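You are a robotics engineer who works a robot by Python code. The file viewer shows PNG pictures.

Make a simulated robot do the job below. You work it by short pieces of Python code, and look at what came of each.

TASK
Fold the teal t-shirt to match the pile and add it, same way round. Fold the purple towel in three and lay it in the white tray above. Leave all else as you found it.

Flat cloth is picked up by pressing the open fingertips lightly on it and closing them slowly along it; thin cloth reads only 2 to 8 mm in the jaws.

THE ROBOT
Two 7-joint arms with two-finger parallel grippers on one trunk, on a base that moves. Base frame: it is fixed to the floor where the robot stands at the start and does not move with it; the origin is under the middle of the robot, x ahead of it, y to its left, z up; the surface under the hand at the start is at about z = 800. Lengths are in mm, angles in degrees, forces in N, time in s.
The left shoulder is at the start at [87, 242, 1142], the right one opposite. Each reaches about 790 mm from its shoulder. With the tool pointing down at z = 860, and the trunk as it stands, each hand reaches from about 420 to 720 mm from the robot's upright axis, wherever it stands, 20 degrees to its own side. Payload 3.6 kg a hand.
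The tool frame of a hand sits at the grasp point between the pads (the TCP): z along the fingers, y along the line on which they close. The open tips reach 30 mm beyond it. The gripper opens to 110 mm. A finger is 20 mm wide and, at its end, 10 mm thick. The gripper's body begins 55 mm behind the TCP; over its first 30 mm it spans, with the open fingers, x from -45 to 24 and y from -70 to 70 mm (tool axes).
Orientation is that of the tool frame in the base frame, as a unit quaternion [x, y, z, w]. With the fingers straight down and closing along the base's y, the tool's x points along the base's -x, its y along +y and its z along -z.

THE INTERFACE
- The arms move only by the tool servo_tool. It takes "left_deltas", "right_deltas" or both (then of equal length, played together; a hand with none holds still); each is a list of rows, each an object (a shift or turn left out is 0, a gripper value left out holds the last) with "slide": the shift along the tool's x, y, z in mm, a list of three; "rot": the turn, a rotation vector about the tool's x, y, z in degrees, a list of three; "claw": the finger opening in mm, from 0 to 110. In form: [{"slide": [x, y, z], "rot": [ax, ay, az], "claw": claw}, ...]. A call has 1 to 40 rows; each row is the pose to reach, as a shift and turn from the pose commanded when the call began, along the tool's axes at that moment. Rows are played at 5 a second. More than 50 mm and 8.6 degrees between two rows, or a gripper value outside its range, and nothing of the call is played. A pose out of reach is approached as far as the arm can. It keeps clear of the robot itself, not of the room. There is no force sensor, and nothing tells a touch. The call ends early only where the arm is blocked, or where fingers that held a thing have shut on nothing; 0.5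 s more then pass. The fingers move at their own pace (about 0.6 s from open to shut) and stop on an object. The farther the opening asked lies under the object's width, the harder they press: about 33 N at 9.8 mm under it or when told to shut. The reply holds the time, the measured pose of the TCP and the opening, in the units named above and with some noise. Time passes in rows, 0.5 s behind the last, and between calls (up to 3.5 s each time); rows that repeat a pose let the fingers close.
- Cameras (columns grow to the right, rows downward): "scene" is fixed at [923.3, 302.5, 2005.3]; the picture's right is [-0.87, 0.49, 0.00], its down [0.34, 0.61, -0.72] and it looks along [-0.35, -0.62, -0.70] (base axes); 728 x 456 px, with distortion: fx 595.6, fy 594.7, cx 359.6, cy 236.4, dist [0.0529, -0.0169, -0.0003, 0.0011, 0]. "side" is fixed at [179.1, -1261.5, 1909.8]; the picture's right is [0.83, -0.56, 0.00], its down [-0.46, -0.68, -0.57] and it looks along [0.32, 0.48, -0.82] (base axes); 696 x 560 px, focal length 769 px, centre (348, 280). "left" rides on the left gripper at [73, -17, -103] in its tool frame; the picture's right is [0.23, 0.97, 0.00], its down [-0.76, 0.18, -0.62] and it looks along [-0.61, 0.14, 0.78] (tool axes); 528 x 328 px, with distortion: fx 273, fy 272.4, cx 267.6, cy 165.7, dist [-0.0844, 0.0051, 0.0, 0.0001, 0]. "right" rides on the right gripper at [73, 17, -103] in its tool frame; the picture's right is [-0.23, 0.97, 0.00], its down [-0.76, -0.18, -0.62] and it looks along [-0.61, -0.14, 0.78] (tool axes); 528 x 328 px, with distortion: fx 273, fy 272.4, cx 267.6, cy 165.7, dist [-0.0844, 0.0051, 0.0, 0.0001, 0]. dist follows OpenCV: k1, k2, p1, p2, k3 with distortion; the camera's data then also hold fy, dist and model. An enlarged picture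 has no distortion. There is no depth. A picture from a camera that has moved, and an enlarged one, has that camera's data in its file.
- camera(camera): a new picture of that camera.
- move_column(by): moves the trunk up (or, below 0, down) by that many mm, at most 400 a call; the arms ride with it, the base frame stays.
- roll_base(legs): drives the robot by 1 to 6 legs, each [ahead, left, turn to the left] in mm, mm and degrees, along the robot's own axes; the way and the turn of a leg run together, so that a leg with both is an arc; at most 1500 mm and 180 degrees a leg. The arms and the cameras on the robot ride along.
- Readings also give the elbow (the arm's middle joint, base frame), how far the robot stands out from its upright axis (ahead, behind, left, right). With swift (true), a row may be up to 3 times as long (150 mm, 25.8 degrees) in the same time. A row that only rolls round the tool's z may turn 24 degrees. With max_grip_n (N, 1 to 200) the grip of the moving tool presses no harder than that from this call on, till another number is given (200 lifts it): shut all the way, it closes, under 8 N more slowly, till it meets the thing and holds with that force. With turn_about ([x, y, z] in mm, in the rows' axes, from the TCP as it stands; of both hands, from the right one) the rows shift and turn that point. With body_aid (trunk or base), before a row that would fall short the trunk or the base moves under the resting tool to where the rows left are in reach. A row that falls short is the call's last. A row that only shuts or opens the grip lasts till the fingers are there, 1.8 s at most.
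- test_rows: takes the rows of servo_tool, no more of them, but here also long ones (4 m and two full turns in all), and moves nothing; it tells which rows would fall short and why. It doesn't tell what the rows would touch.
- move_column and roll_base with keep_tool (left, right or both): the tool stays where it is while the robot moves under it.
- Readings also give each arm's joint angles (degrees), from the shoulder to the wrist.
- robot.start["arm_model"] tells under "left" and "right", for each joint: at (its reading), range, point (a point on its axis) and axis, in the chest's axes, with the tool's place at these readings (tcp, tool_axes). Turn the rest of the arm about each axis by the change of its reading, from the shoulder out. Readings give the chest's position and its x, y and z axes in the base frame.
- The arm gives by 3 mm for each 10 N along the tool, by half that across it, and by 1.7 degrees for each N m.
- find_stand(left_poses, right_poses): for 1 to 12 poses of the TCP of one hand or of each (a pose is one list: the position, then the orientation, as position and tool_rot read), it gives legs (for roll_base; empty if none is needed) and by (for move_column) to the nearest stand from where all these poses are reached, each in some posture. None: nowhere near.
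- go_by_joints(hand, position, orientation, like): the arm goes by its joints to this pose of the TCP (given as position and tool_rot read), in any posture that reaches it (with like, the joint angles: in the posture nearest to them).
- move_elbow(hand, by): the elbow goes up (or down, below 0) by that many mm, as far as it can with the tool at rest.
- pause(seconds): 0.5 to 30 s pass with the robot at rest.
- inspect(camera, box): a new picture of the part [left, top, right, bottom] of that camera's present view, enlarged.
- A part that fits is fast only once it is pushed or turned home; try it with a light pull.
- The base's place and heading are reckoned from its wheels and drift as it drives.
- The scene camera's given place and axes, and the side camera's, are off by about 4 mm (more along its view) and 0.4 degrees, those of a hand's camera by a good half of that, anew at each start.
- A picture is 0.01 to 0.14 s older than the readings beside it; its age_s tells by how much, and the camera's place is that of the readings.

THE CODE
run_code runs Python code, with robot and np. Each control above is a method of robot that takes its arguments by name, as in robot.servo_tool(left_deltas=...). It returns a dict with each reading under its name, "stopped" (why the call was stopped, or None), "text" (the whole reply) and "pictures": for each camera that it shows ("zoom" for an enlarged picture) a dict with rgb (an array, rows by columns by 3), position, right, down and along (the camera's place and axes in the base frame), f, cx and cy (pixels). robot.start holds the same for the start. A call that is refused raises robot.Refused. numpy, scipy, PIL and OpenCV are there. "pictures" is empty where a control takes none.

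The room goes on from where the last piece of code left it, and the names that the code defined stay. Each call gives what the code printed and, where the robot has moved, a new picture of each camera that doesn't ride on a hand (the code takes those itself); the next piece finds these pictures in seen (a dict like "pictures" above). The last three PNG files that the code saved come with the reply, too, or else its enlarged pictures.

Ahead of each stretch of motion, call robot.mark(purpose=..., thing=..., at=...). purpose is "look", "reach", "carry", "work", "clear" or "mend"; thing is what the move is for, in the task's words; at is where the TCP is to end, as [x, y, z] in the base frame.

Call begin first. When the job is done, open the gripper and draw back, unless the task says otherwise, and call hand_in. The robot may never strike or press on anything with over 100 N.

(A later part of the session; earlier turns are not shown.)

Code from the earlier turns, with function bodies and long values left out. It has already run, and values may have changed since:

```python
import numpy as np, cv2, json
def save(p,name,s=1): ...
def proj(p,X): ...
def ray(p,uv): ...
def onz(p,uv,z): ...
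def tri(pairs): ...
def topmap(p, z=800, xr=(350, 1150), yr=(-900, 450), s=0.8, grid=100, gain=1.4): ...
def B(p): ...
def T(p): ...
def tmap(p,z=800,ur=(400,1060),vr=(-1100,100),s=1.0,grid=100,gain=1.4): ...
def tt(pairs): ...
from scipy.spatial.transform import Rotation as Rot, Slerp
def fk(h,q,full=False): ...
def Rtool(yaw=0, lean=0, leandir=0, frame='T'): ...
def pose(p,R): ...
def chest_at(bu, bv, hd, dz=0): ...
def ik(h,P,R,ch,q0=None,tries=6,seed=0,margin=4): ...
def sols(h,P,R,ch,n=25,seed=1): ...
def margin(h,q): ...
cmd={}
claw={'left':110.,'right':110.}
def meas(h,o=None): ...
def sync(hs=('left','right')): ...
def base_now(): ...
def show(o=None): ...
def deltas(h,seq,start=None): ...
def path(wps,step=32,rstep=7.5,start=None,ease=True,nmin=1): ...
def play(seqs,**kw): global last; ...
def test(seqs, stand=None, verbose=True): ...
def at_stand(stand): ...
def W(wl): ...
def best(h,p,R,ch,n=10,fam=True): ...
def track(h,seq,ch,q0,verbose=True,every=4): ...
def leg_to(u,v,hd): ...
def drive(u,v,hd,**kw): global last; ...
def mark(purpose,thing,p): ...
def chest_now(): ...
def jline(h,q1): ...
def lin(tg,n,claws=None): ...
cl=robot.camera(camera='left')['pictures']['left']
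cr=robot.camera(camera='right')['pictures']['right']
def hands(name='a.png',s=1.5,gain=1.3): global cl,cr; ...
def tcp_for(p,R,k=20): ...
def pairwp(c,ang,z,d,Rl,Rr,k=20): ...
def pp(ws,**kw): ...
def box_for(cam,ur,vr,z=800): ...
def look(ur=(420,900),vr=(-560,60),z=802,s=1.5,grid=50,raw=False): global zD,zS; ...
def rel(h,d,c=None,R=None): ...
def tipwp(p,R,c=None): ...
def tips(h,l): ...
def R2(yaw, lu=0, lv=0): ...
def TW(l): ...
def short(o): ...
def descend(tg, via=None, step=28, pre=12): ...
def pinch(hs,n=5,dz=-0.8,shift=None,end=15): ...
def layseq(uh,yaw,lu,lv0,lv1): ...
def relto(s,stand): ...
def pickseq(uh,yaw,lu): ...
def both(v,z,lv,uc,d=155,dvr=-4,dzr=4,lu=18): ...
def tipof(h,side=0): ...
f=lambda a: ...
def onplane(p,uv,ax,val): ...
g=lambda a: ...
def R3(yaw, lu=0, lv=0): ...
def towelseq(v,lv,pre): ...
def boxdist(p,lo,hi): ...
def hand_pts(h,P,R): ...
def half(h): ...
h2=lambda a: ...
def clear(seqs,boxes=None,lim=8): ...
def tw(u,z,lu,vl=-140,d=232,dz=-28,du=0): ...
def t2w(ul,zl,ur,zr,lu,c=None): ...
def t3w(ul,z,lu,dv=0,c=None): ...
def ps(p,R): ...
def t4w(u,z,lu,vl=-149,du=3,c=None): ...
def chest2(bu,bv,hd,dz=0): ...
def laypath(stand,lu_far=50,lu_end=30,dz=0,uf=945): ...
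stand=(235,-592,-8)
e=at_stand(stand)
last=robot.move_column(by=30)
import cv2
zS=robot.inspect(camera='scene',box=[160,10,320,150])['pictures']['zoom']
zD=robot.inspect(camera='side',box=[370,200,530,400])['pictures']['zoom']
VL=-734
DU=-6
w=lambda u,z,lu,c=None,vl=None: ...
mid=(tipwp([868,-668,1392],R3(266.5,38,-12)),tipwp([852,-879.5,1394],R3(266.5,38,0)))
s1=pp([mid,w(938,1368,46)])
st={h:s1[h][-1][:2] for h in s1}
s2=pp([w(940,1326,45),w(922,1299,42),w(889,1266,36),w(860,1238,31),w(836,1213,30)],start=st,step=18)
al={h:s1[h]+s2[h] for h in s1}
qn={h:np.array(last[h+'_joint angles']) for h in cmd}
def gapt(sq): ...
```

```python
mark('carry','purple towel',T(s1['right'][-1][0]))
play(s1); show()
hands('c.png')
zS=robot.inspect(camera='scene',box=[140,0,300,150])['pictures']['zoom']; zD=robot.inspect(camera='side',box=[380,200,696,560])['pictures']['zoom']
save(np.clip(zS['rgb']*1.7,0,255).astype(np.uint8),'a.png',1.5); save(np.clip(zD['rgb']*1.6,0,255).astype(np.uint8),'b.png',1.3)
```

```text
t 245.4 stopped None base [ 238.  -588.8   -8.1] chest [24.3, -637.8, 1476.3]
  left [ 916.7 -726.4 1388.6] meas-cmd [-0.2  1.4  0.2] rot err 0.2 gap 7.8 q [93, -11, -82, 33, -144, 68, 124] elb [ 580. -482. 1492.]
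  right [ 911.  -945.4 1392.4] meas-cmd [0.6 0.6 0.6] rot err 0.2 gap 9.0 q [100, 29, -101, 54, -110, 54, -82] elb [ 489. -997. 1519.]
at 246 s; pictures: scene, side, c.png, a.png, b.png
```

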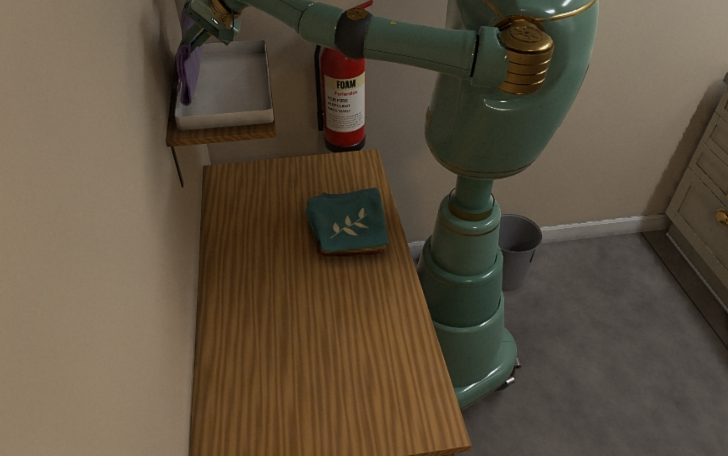

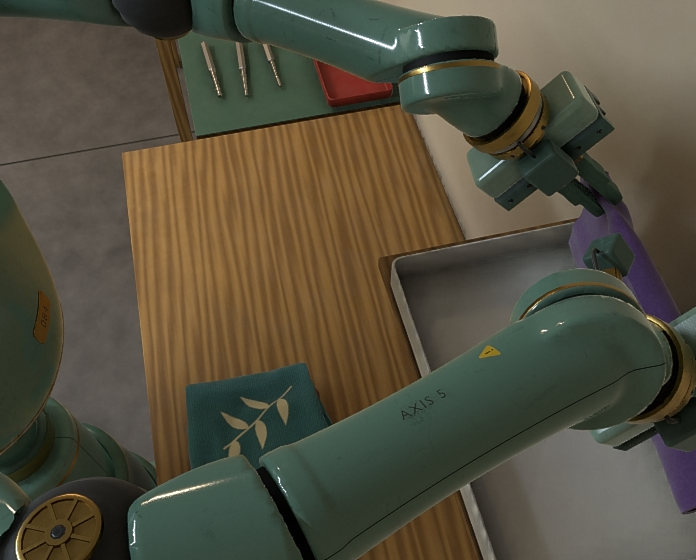

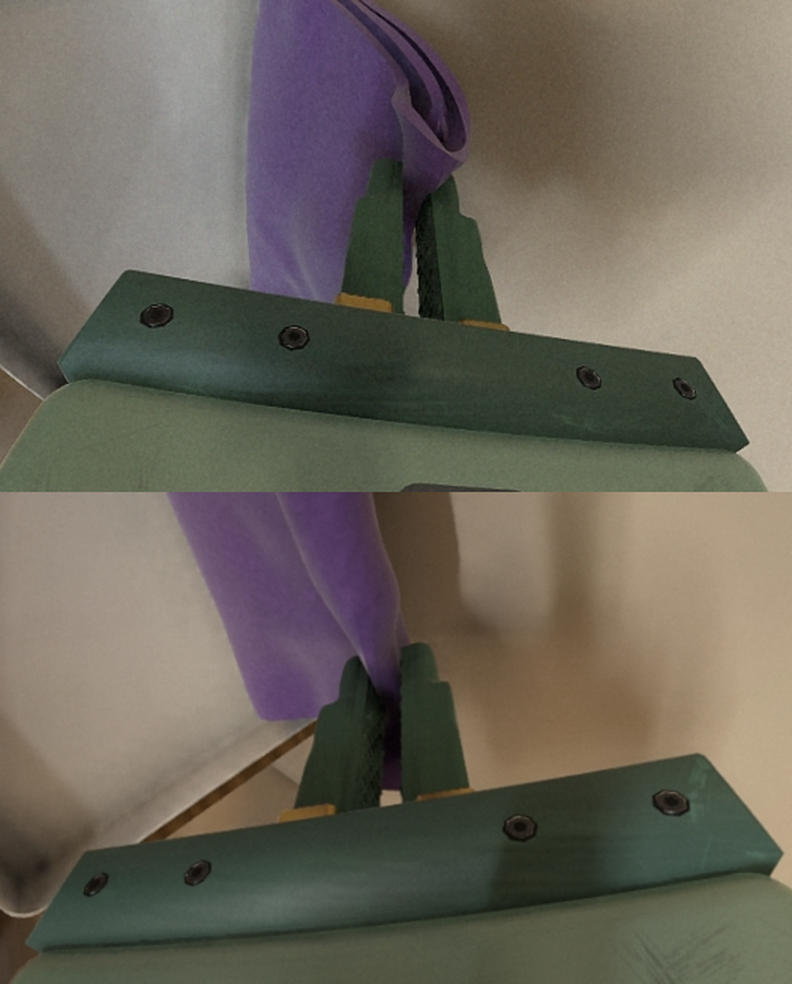

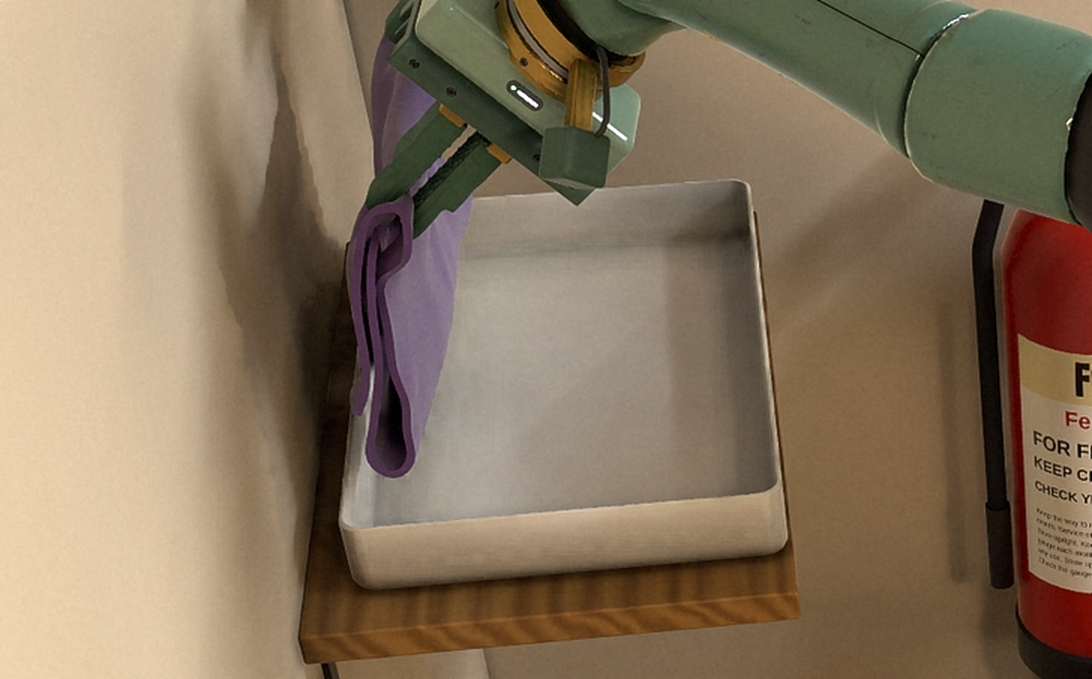

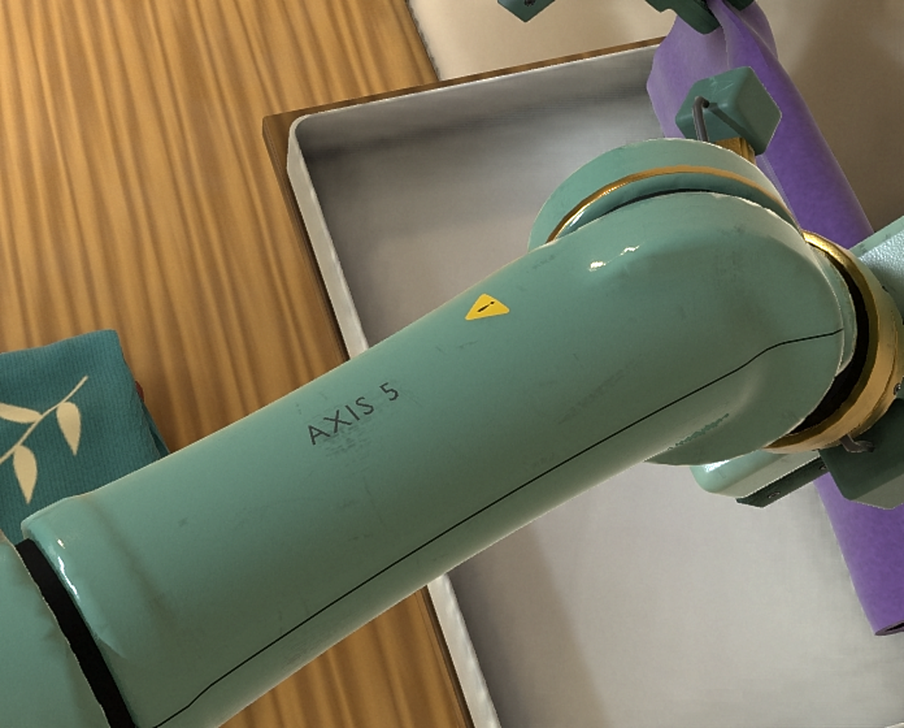

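```python
print('left bottom',tt([(zS,np.array([398,476])/1.5),(zD,np.array([648,88])/1.3)]))
print('right bottom',tt([(cr,np.array([262,227])/1.5),(zD,np.array([880,634])/1.3)]))
for z in (1240,1250,1260):
    print(z,'scene L',T(onz(zS,np.array([392,477])/1.5,z)).round(),'side L',T(onz(zD,np.array([648,88])/1.3,z)).round(),'side R',T(onz(zD,np.array([880,634])/1.3,z)).round(),'cr R',T(onz(cr,np.array([262,227])/1.5,z)).round())
# rim in the same pictures
print('scene rim +v',T(onz(zS,np.array([400,522])/1.5,1234)).round(),'-v',T(onz(zS,np.array([500,196])/1.5,1234)).round(),'far',T(onz(zS,np.array([342,500])/1.5,1234)).round())
print('side rim +v',T(onz(zD,np.array([600,54])/1.3,1234)).round())
print('cr rim -v',T(onz(cr,np.array([250,765-492])/1.5,1234)).round(),T(onz(cr,np.array([150,834-492])/1.5,1234)).round())
print('left tip world',tt([(zS,np.array([395,215])/1.5),(zD,np.array([722,20])/1.3)]),T(tipof('left')).round())
```

```text
left bottom (array([ 961., -680., 1241.]), array([0.7, 0.7]))
right bottom (array([ 915., -988., 1271.]), array([7.2, 7.2]))
1240 scene L [ 963. -681. 1240.] side L [ 962. -680. 1240.] side R [ 939. -982. 1240.] cr R [  917. -1001.  1240.]
1250 scene L [ 961. -664. 1250.] side L [ 957. -686. 1250.] side R [ 934. -985. 1250.] cr R [ 914. -996. 1250.]
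1260 scene L [ 958. -648. 1260.] side L [ 951. -693. 1260.] side R [ 929. -987. 1260.] cr R [ 911. -990. 1260.]
scene rim +v [ 959. -647. 1234.] -v [  912. -1003.  1234.] far [ 990. -673. 1234.]
side rim +v [ 949. -647. 1234.]
cr rim -v [  897. -1028.  1234.] [  824. -1026.  1234.]
left tip world (array([ 943., -732., 1360.]), array([2.9, 2.9])) [ 938. -733. 1368.]
at 246 s; pictures: none, as the robot has not moved
```

```python
VL=-730; DU=-5
s2=pp([w(942,1333,45),w(922,1308,42),w(888,1274,36),w(858,1242,31),w(833,1217,30)],step=20)
test(s2); clear(s2)
mark('carry','purple towel',T(s2['right'][-1][0]))
play(s2); show()
hands('c.png')
zS=robot.inspect(camera='scene',box=[155,15,295,145])['pictures']['zoom']; zD=robot.inspect(camera='side',box=[380,200,696,560])['pictures']['zoom']
save(np.clip(zS['rgb']*1.7,0,255).astype(np.uint8),'a.png',1.5); save(np.clip(zD['rgb']*1.6,0,255).astype(np.uint8),'b.png',1.3)
```

```text
every row is in reach
 clear {'shelf': {'left': 18, 'right': 22}, 'trayfront': {'left': 25, 'right': 37}, 'pile': {'left': 372, 'right': 399}, 'wall': {'left': 64, 'right': 69}}
t 249.3 stopped None base [ 238.  -588.8   -8.1] chest [24.1, -637.3, 1475.7]
  left [ 817.9 -721.9 1242.8] meas-cmd [-0.4  1.9  0.4] rot err 0.3 gap 7.8 q [83, 0, -91, 61, -143, 75, 142] elb [ 596. -425. 1433.]
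  right [ 813.6 -942.1 1246.9] meas-cmd [ 0.6 -0.1  0.9] rot err 0.4 gap 9.0 q [94, 40, -108, 76, -116, 58, -70] elb [  457. -1045.  1482.]
at 249 s; pictures: scene, side, c.png, a.png, b.png
```

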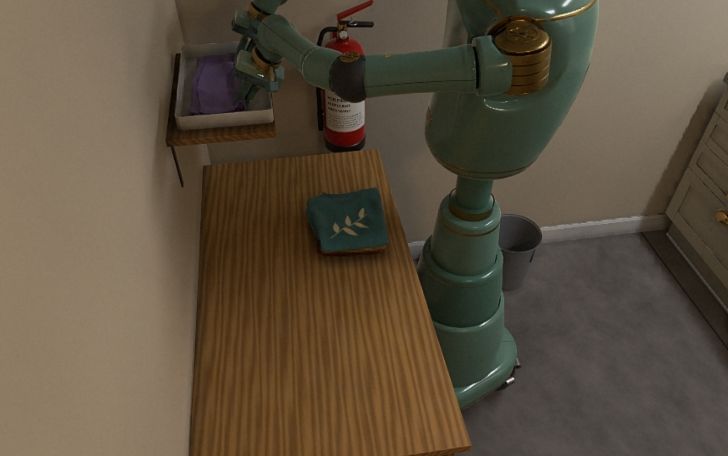

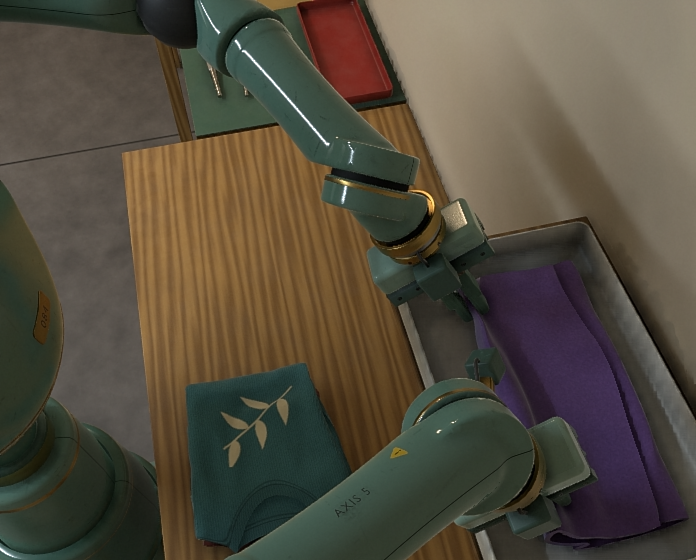

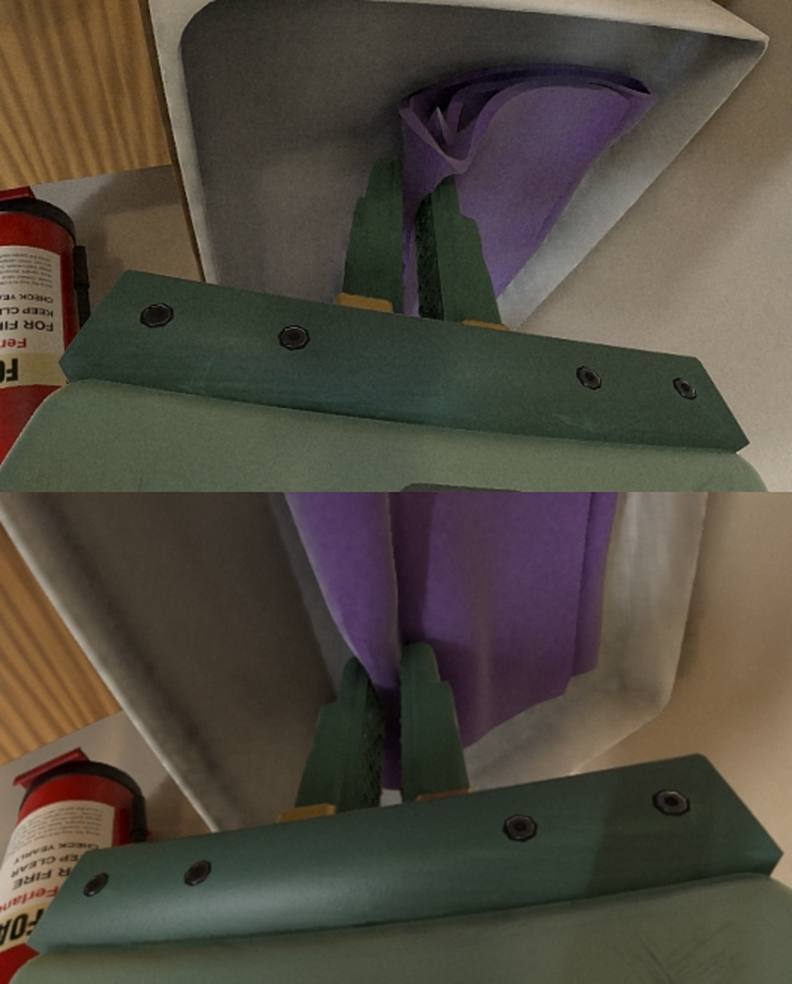

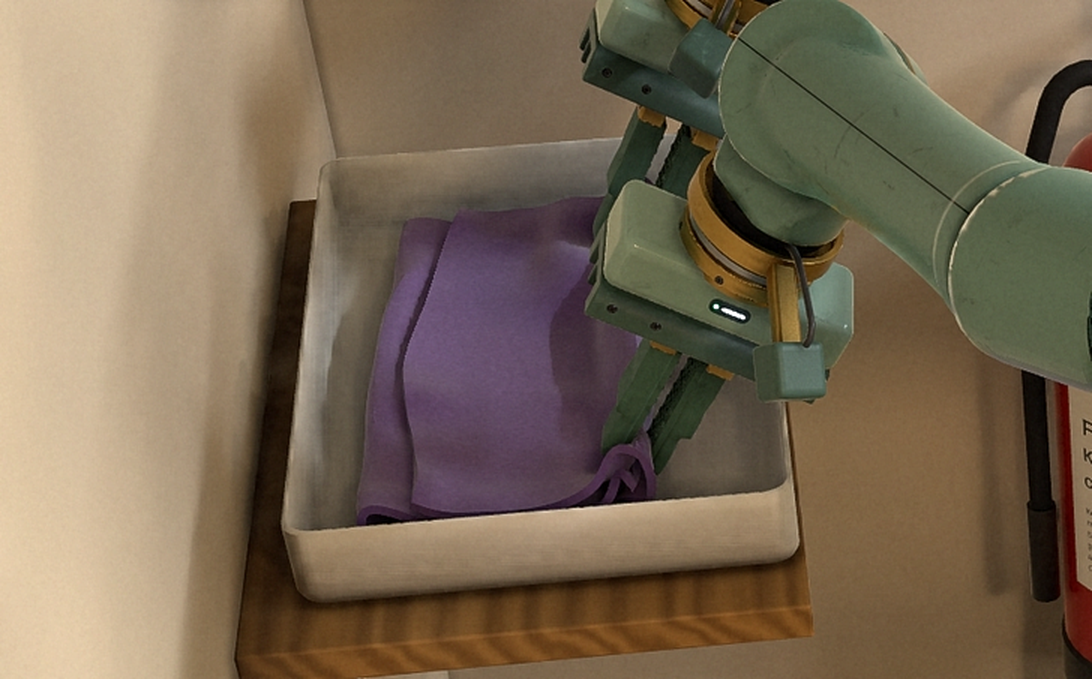

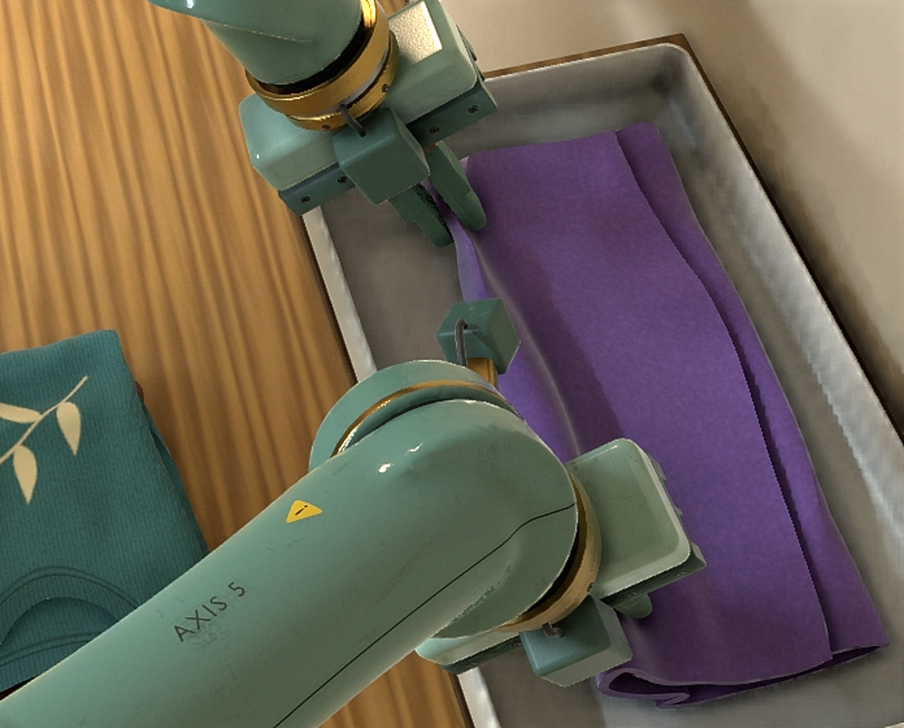

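```python
r1=pp([w(829,1220,30,16),w(826,1223,30,28)],step=4,ease=False)
print([(T(a[0]).round().tolist(),a[2]) for a in r1['left']])
st={h:r1[h][-1][:2] for h in r1}
cl0=dict(claw); claw.update(left=28,right=28)
r2=pp([w(810,1246,30,28),w(785,1286,30,28),(tipwp([700,-690,1335],R3(270,30,-6),70),tipwp([690,-930,1338],R3(270,30,0),70))],start=st,step=24)
claw.update(cl0)
al={h:r1[h]+[(r1[h][-1][0],r1[h][-1][1],None)]+r2[h] for h in r1}
print([(T(a[0]+30*a[1][:,2]).round().tolist(),a[2]) for a in al['left']])
o=test(al); m=clear(al)
```

```text
[([816.0, -724.0, 1244.0], 9.9), ([813.0, -724.0, 1246.0], 19.3), ([811.0, -724.0, 1248.0], 28.0)]
[([830.0, -730.0, 1219.0], 9.9), ([828.0, -730.0, 1221.0], 19.3), ([826.0, -730.0, 1223.0], 28.0), ([826.0, -730.0, 1223.0], None), ([821.0, -730.0, 1229.0], None), ([812.0, -730.0, 1243.0], None), ([800.0, -730.0, 1263.0], None), ([789.0, -730.0, 1282.0], None), ([775.0, -728.0, 1296.0], 34.4), ([759.0, -722.0, 1309.0], 43.3), ([741.0, -714.0, 1320.0], 52.2), ([721.0, -703.0, 1329.0], 61.1), ([707.0, -694.0, 1333.0], None), ([700.0, -690.0, 1335.0], 70.0)]
every row is in reach
 clear {'shelf': {'left': 20, 'right': 23}, 'trayfront': {'left': 26, 'right': 23}, 'pile': {'left': 373, 'right': 400}, 'wall': {'left': 155, 'right': 163}}
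at 249 s; pictures: scene, side
```

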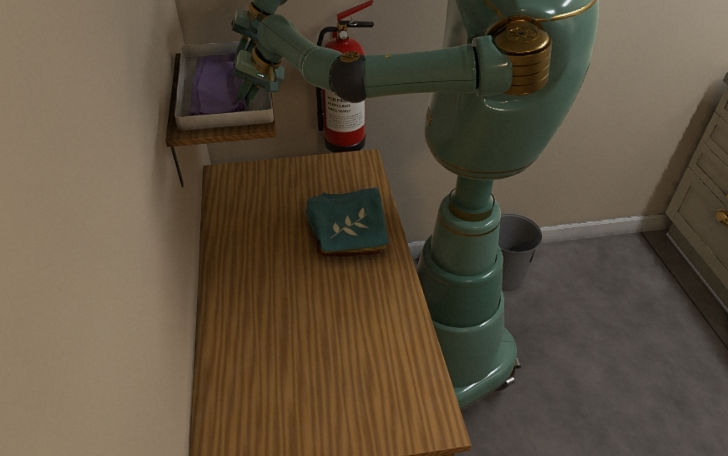

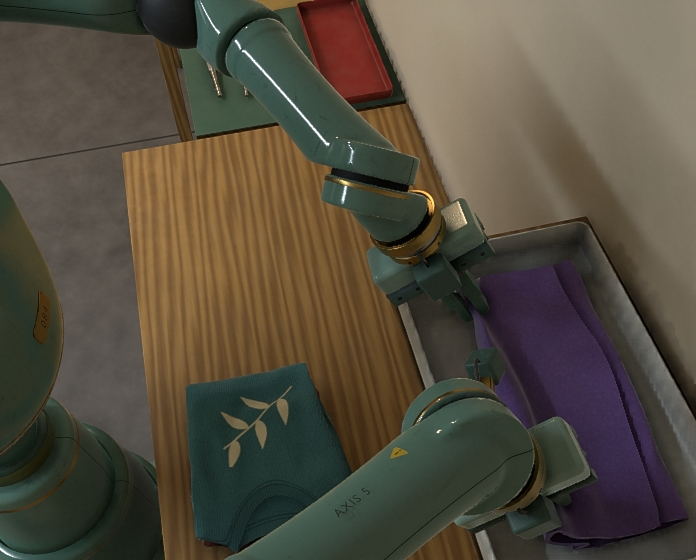

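```python
for h in r1: r1[h]=[(p,R,c) for (p,R,_),c in zip(r1[h],(20,28,None))]
claw.update(left=28,right=28)
r2=pp([w(810,1246,30,28),w(783,1290,30,28)],start=st,step=22)
claw.update(cl0)
al={h:r1[h]+[(r1[h][-1][0],r1[h][-1][1],None)]+r2[h] for h in r1}
mark('clear','purple towel',T(al['right'][-1][0]))
play(al); show()
hands('c.png')
zS=robot.inspect(camera='scene',box=[155,15,295,145])['pictures']['zoom']; zD=robot.inspect(camera='side',box=[380,200,696,560])['pictures']['zoom']
save(np.clip(zS['rgb']*1.7,0,255).astype(np.uint8),'a.png',1.5); save(np.clip(zD['rgb']*1.6,0,255).astype(np.uint8),'b.png',1.3)
```

```text
t 252.2 stopped None base [ 238.  -588.8   -8.1] chest [24.2, -637.4, 1475.7]
  left [ 768.9 -723.4 1315.4] meas-cmd [ 0.5  0.4 -0. ] rot err 0.3 gap 27.8 q [91, 4, -91, 78, -143, 87, 147] elb [ 603. -403. 1479.]
  right [ 763.2 -942.  1319.3] meas-cmd [0.2 0.  0.3] rot err 0.2 gap 28.0 q [105, 49, -109, 93, -119, 68, -68] elb [  415. -1078.  1522.]
at 252 s; pictures: scene, side, c.png, a.png, b.png
```

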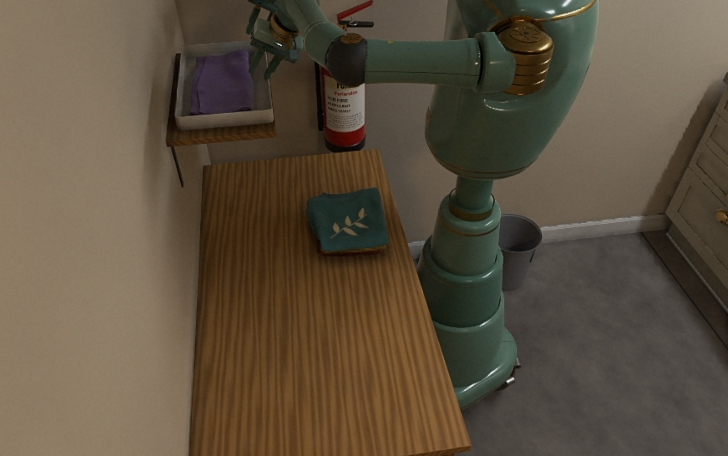

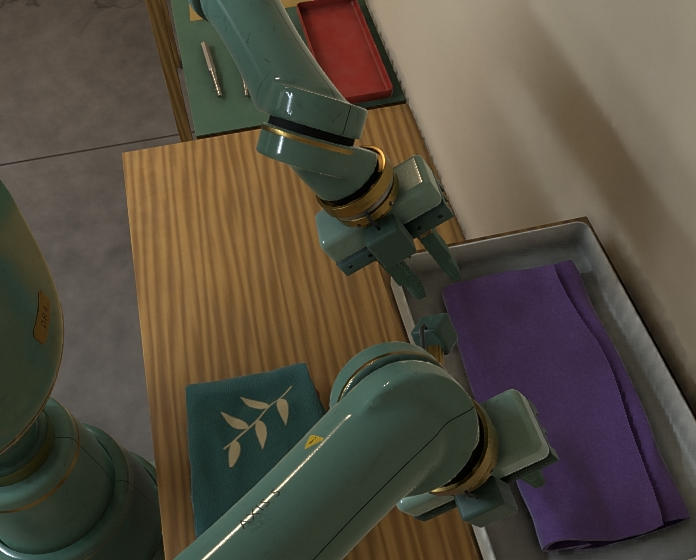

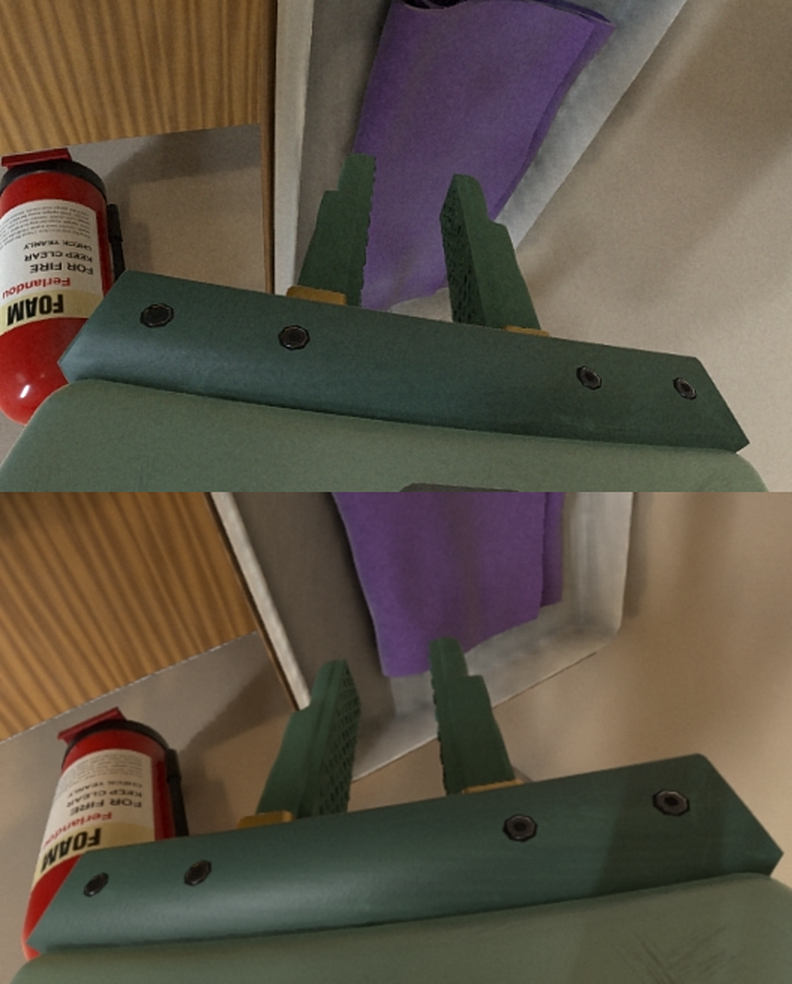

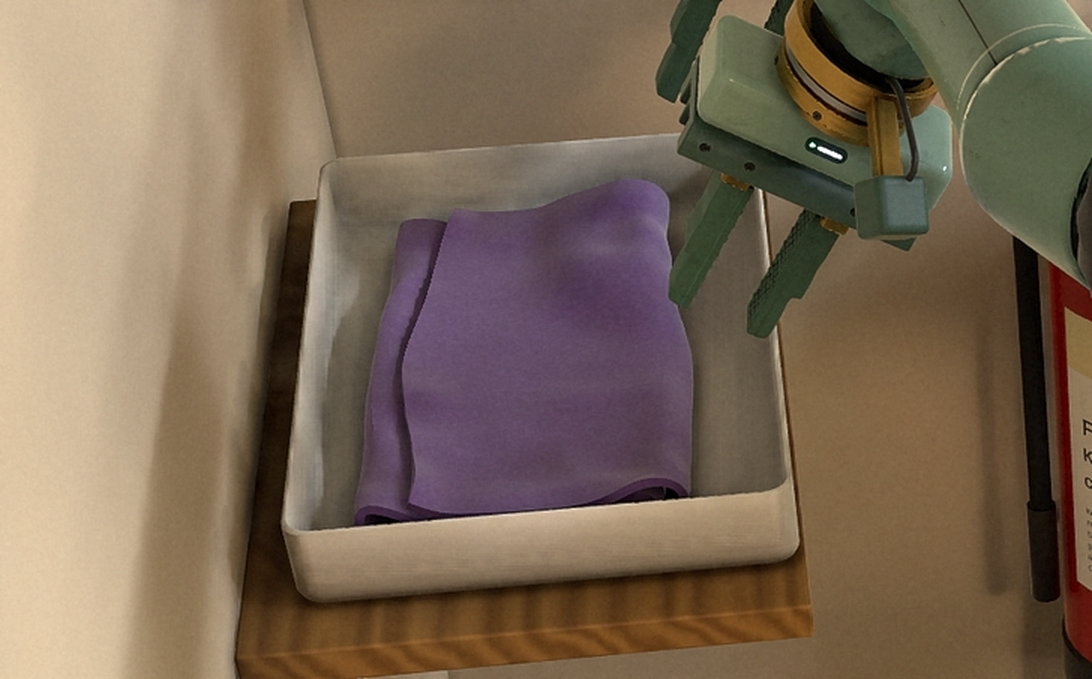

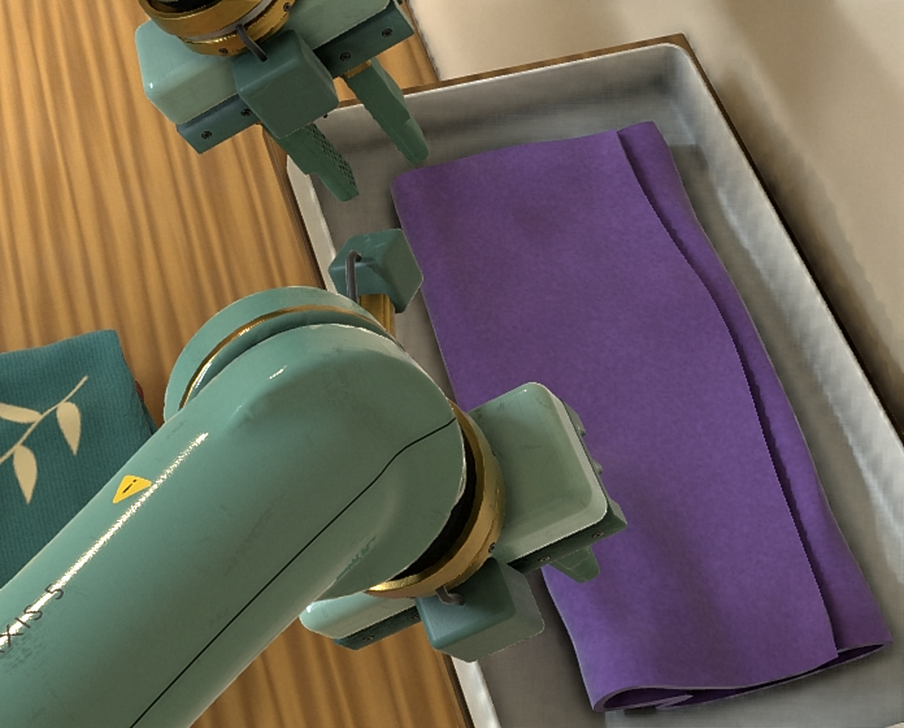

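```python
z1=robot.inspect(camera='side',box=[520,470,696,560])['pictures']['zoom']
z2=robot.inspect(camera='scene',box=[180,85,270,130])['pictures']['zoom']
z3=robot.inspect(camera='left',box=[240,0,430,70])['pictures']['zoom']
def g(z,k=1.9): 
    im=np.clip(z['rgb']*k,0,255).astype(np.uint8); return cv2.resize(im,(900,int(im.shape[0]*900/im.shape[1])),interpolation=cv2.INTER_CUBIC)
save(np.vstack([g(z1),g(z2)]),'a.png')
save(g(z3,1.6),'c.png')
save(np.vstack([tmap(zS,z=1210,ur=(750,1010),vr=(-1020,-630),s=2,grid=50,gain=1.7),tmap(zD,z=1210,ur=(750,1010),vr=(-1020,-630),s=2,grid=50,gain=1.7)]),'b.png')
```

```text
at 252 s; pictures: a.png, c.png, b.png
```

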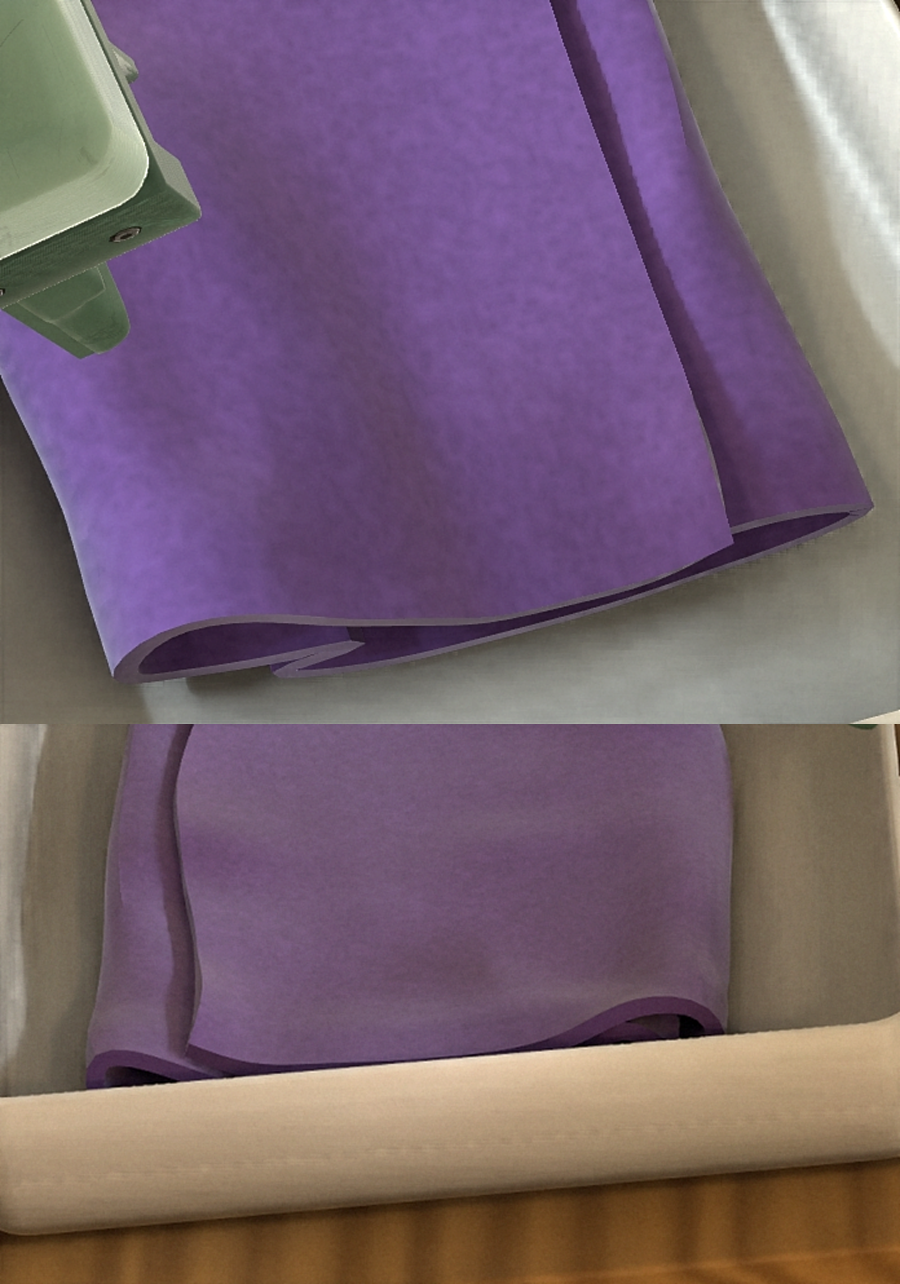

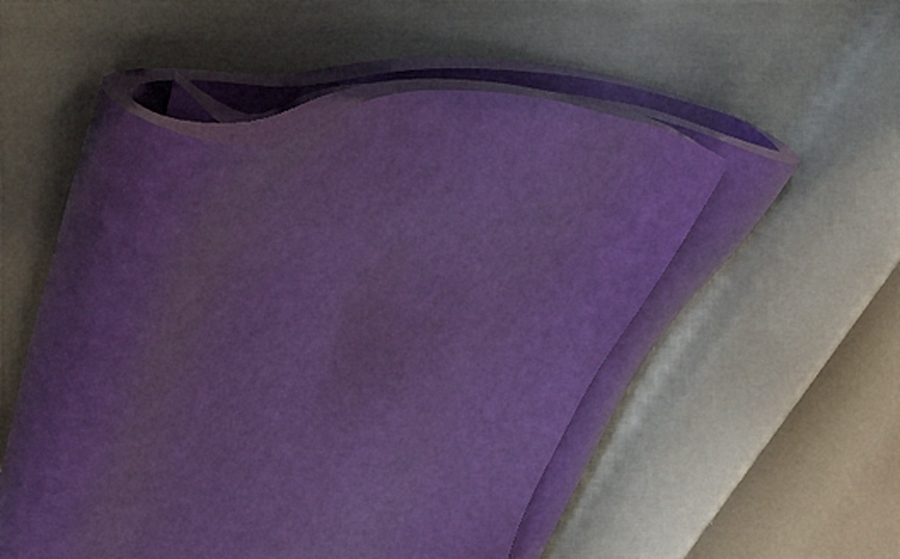

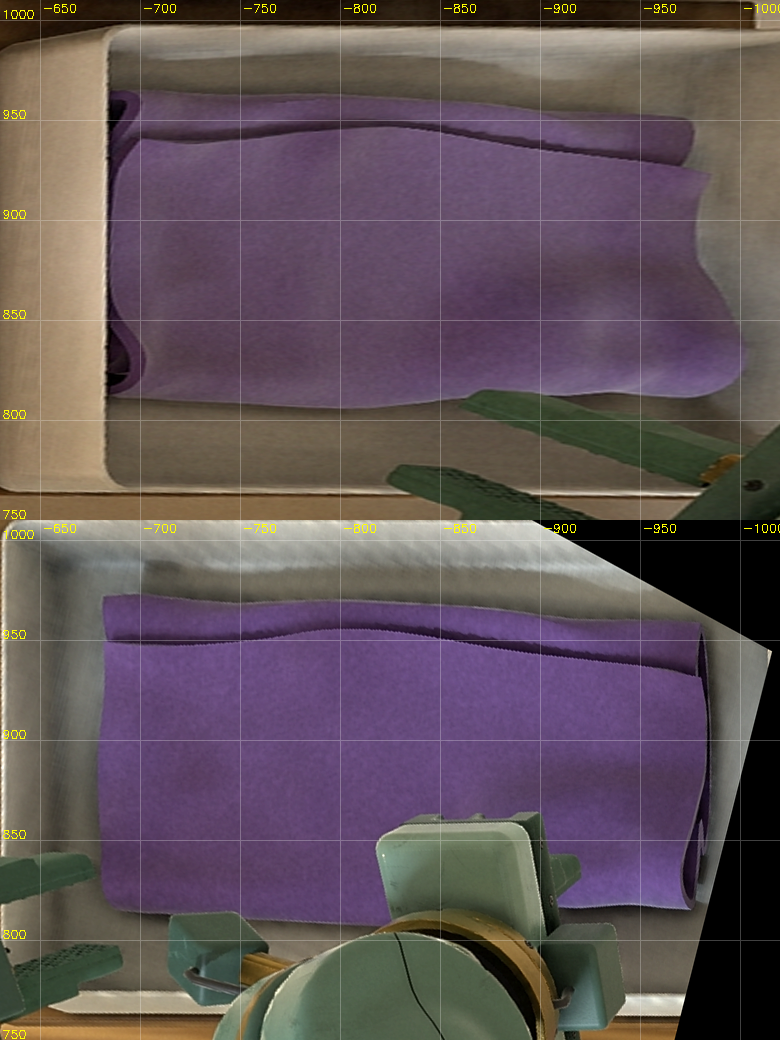

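```python
z4=robot.inspect(camera='side',box=[530,510,630,560])['pictures']['zoom']
z5=robot.inspect(camera='scene',box=[195,40,275,85])['pictures']['zoom']
z6=robot.inspect(camera='right',box=[220,40,400,150])['pictures']['zoom']
print(z4['rgb'].shape,z5['rgb'].shape,z6['rgb'].shape,z1['rgb'].shape)
save(g(z4,2.3),'a.png'); save(g(z5,1.9),'b.png'); save(g(z6,1.8),'c.png')
k=z1['rgb'].shape[1]/900
print('loop top',tt([(zS,np.array([630,180])/1.5),(z1,np.array([225,617])*k)]))
print('top corner',tt([(zS,np.array([452,209])/1.5),(z1,np.array([732,540])*k)]))
print('far fold',tt([(zS,np.array([402,222])/1.5),(z1,np.array([865,503])*k)]))
for nm,p in dict(A=(277,672),Bk=(362,645),near=(115,675),far=(872,512),mid=(350,628)).items():
    print(nm,[T(onz(z1,np.array(p)*k,z)).round().tolist() for z in (1200,1210)])
```

```text
(560, 696, 3) (453, 728, 3) (328, 528, 3) (560, 696, 3)
loop top (array([ 832., -974., 1224.]), array([2., 2.]))
top corner (array([ 927., -981., 1213.]), array([3., 3.]))
far fold (array([ 954., -980., 1209.]), array([3.7, 3.7]))
A [[847.0, -980.0, 1200.0], [843.0, -982.0, 1210.0]]
Bk [[864.0, -979.0, 1200.0], [860.0, -981.0, 1210.0]]
near [[819.0, -973.0, 1200.0], [816.0, -976.0, 1210.0]]
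far [[963.0, -980.0, 1200.0], [958.0, -982.0, 1210.0]]
mid [[863.0, -976.0, 1200.0], [859.0, -978.0, 1210.0]]
at 252 s; pictures: a.png, b.png, c.png
```

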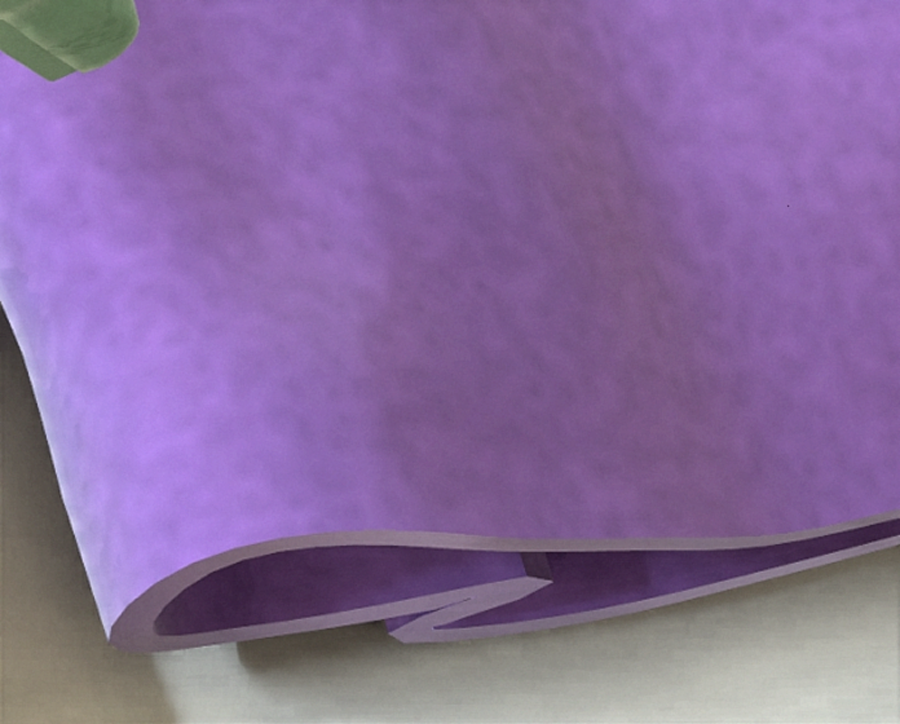

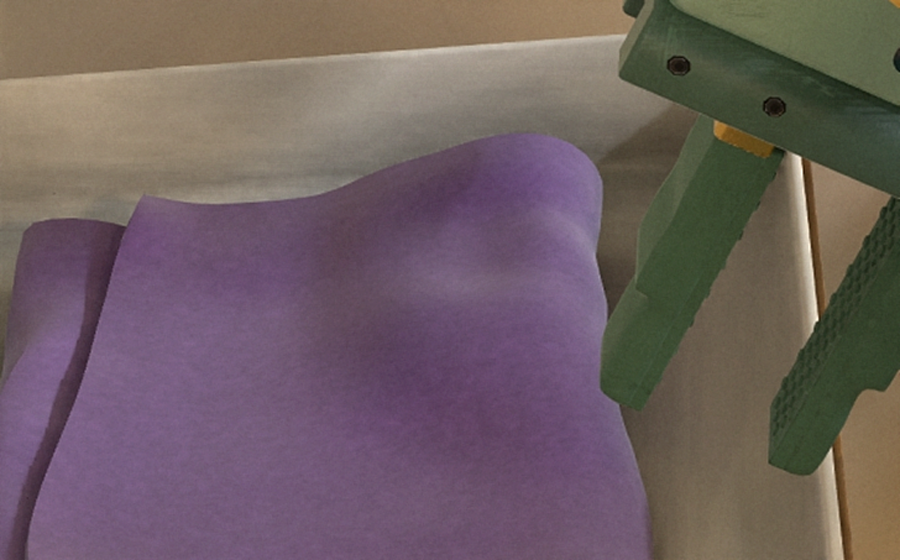

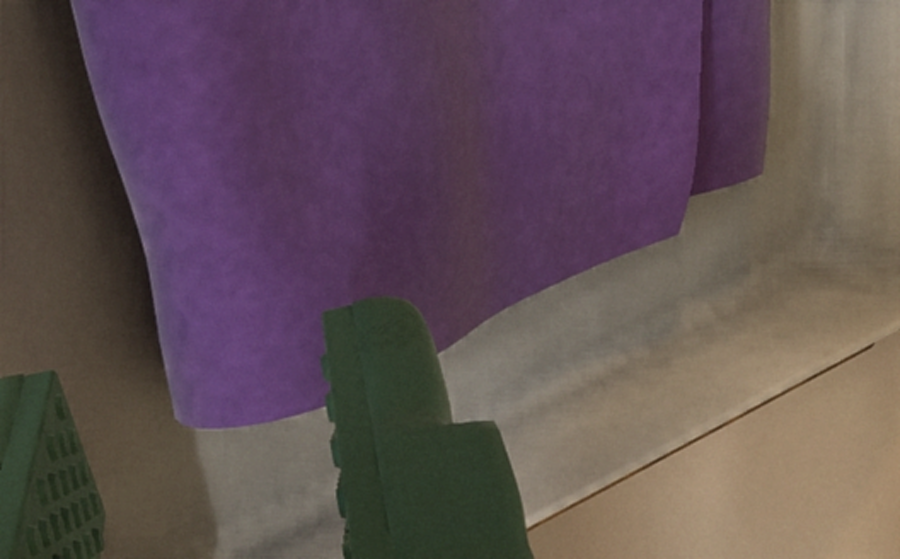

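```python
r3=pp([(tipwp([745,-715,1318],R3(270,28,-9),55),tipwp([738,-936,1321],R3(270,28,0),55)),(tipwp([665,-660,1340],R3(270,22,-4),90),tipwp([655,-915,1342],R3(270,22,0),90))],step=30)
o=test(r3); m=clear(r3)
if 'short' not in o['text'] and m>15:
    mark('clear','purple towel',T(r3['right'][-1][0]))
    play(r3); show()
zS=robot.inspect(camera='scene',box=[155,15,420,275])['pictures']['zoom']; zD=robot.inspect(camera='side',box=[380,200,696,560])['pictures']['zoom']
zP=robot.inspect(camera='scene',box=[290,175,405,265])['pictures']['zoom']
save(np.clip(zS['rgb']*1.7,0,255).astype(np.uint8),'a.png',1.5); save(np.clip(zD['rgb']*1.6,0,255).astype(np.uint8),'b.png',1.3); save(np.clip(zP['rgb']*1.9,0,255).astype(np.uint8),'c.png',1.3)
```

```text
every row is in reach
 clear {'shelf': {'left': 98, 'right': 102}, 'trayfront': {'left': 55, 'right': 59}, 'pile': {'left': 436, 'right': 461}, 'wall': {'left': 210, 'right': 218}}
t 254.1 stopped None base [ 238.  -588.8   -8.1] chest [24.1, -637.5, 1477.6]
  left [ 653.7 -657.2 1366.8] meas-cmd [-0.1  0.7 -0.9] rot err 0.3 gap 89.8 q [102, 13, -90, 105, -136, 109, 154] elb [ 602. -355. 1539.]
  right [ 643.7 -915.  1370. ] meas-cmd [-0.1 -0.   0.2] rot err 0.3 gap 90.0 q [118, 59, -111, 117, -118, 86, -65] elb [  355. -1107.  1555.]
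at 254 s; pictures: scene, side, a.png, b.png, c.png
```

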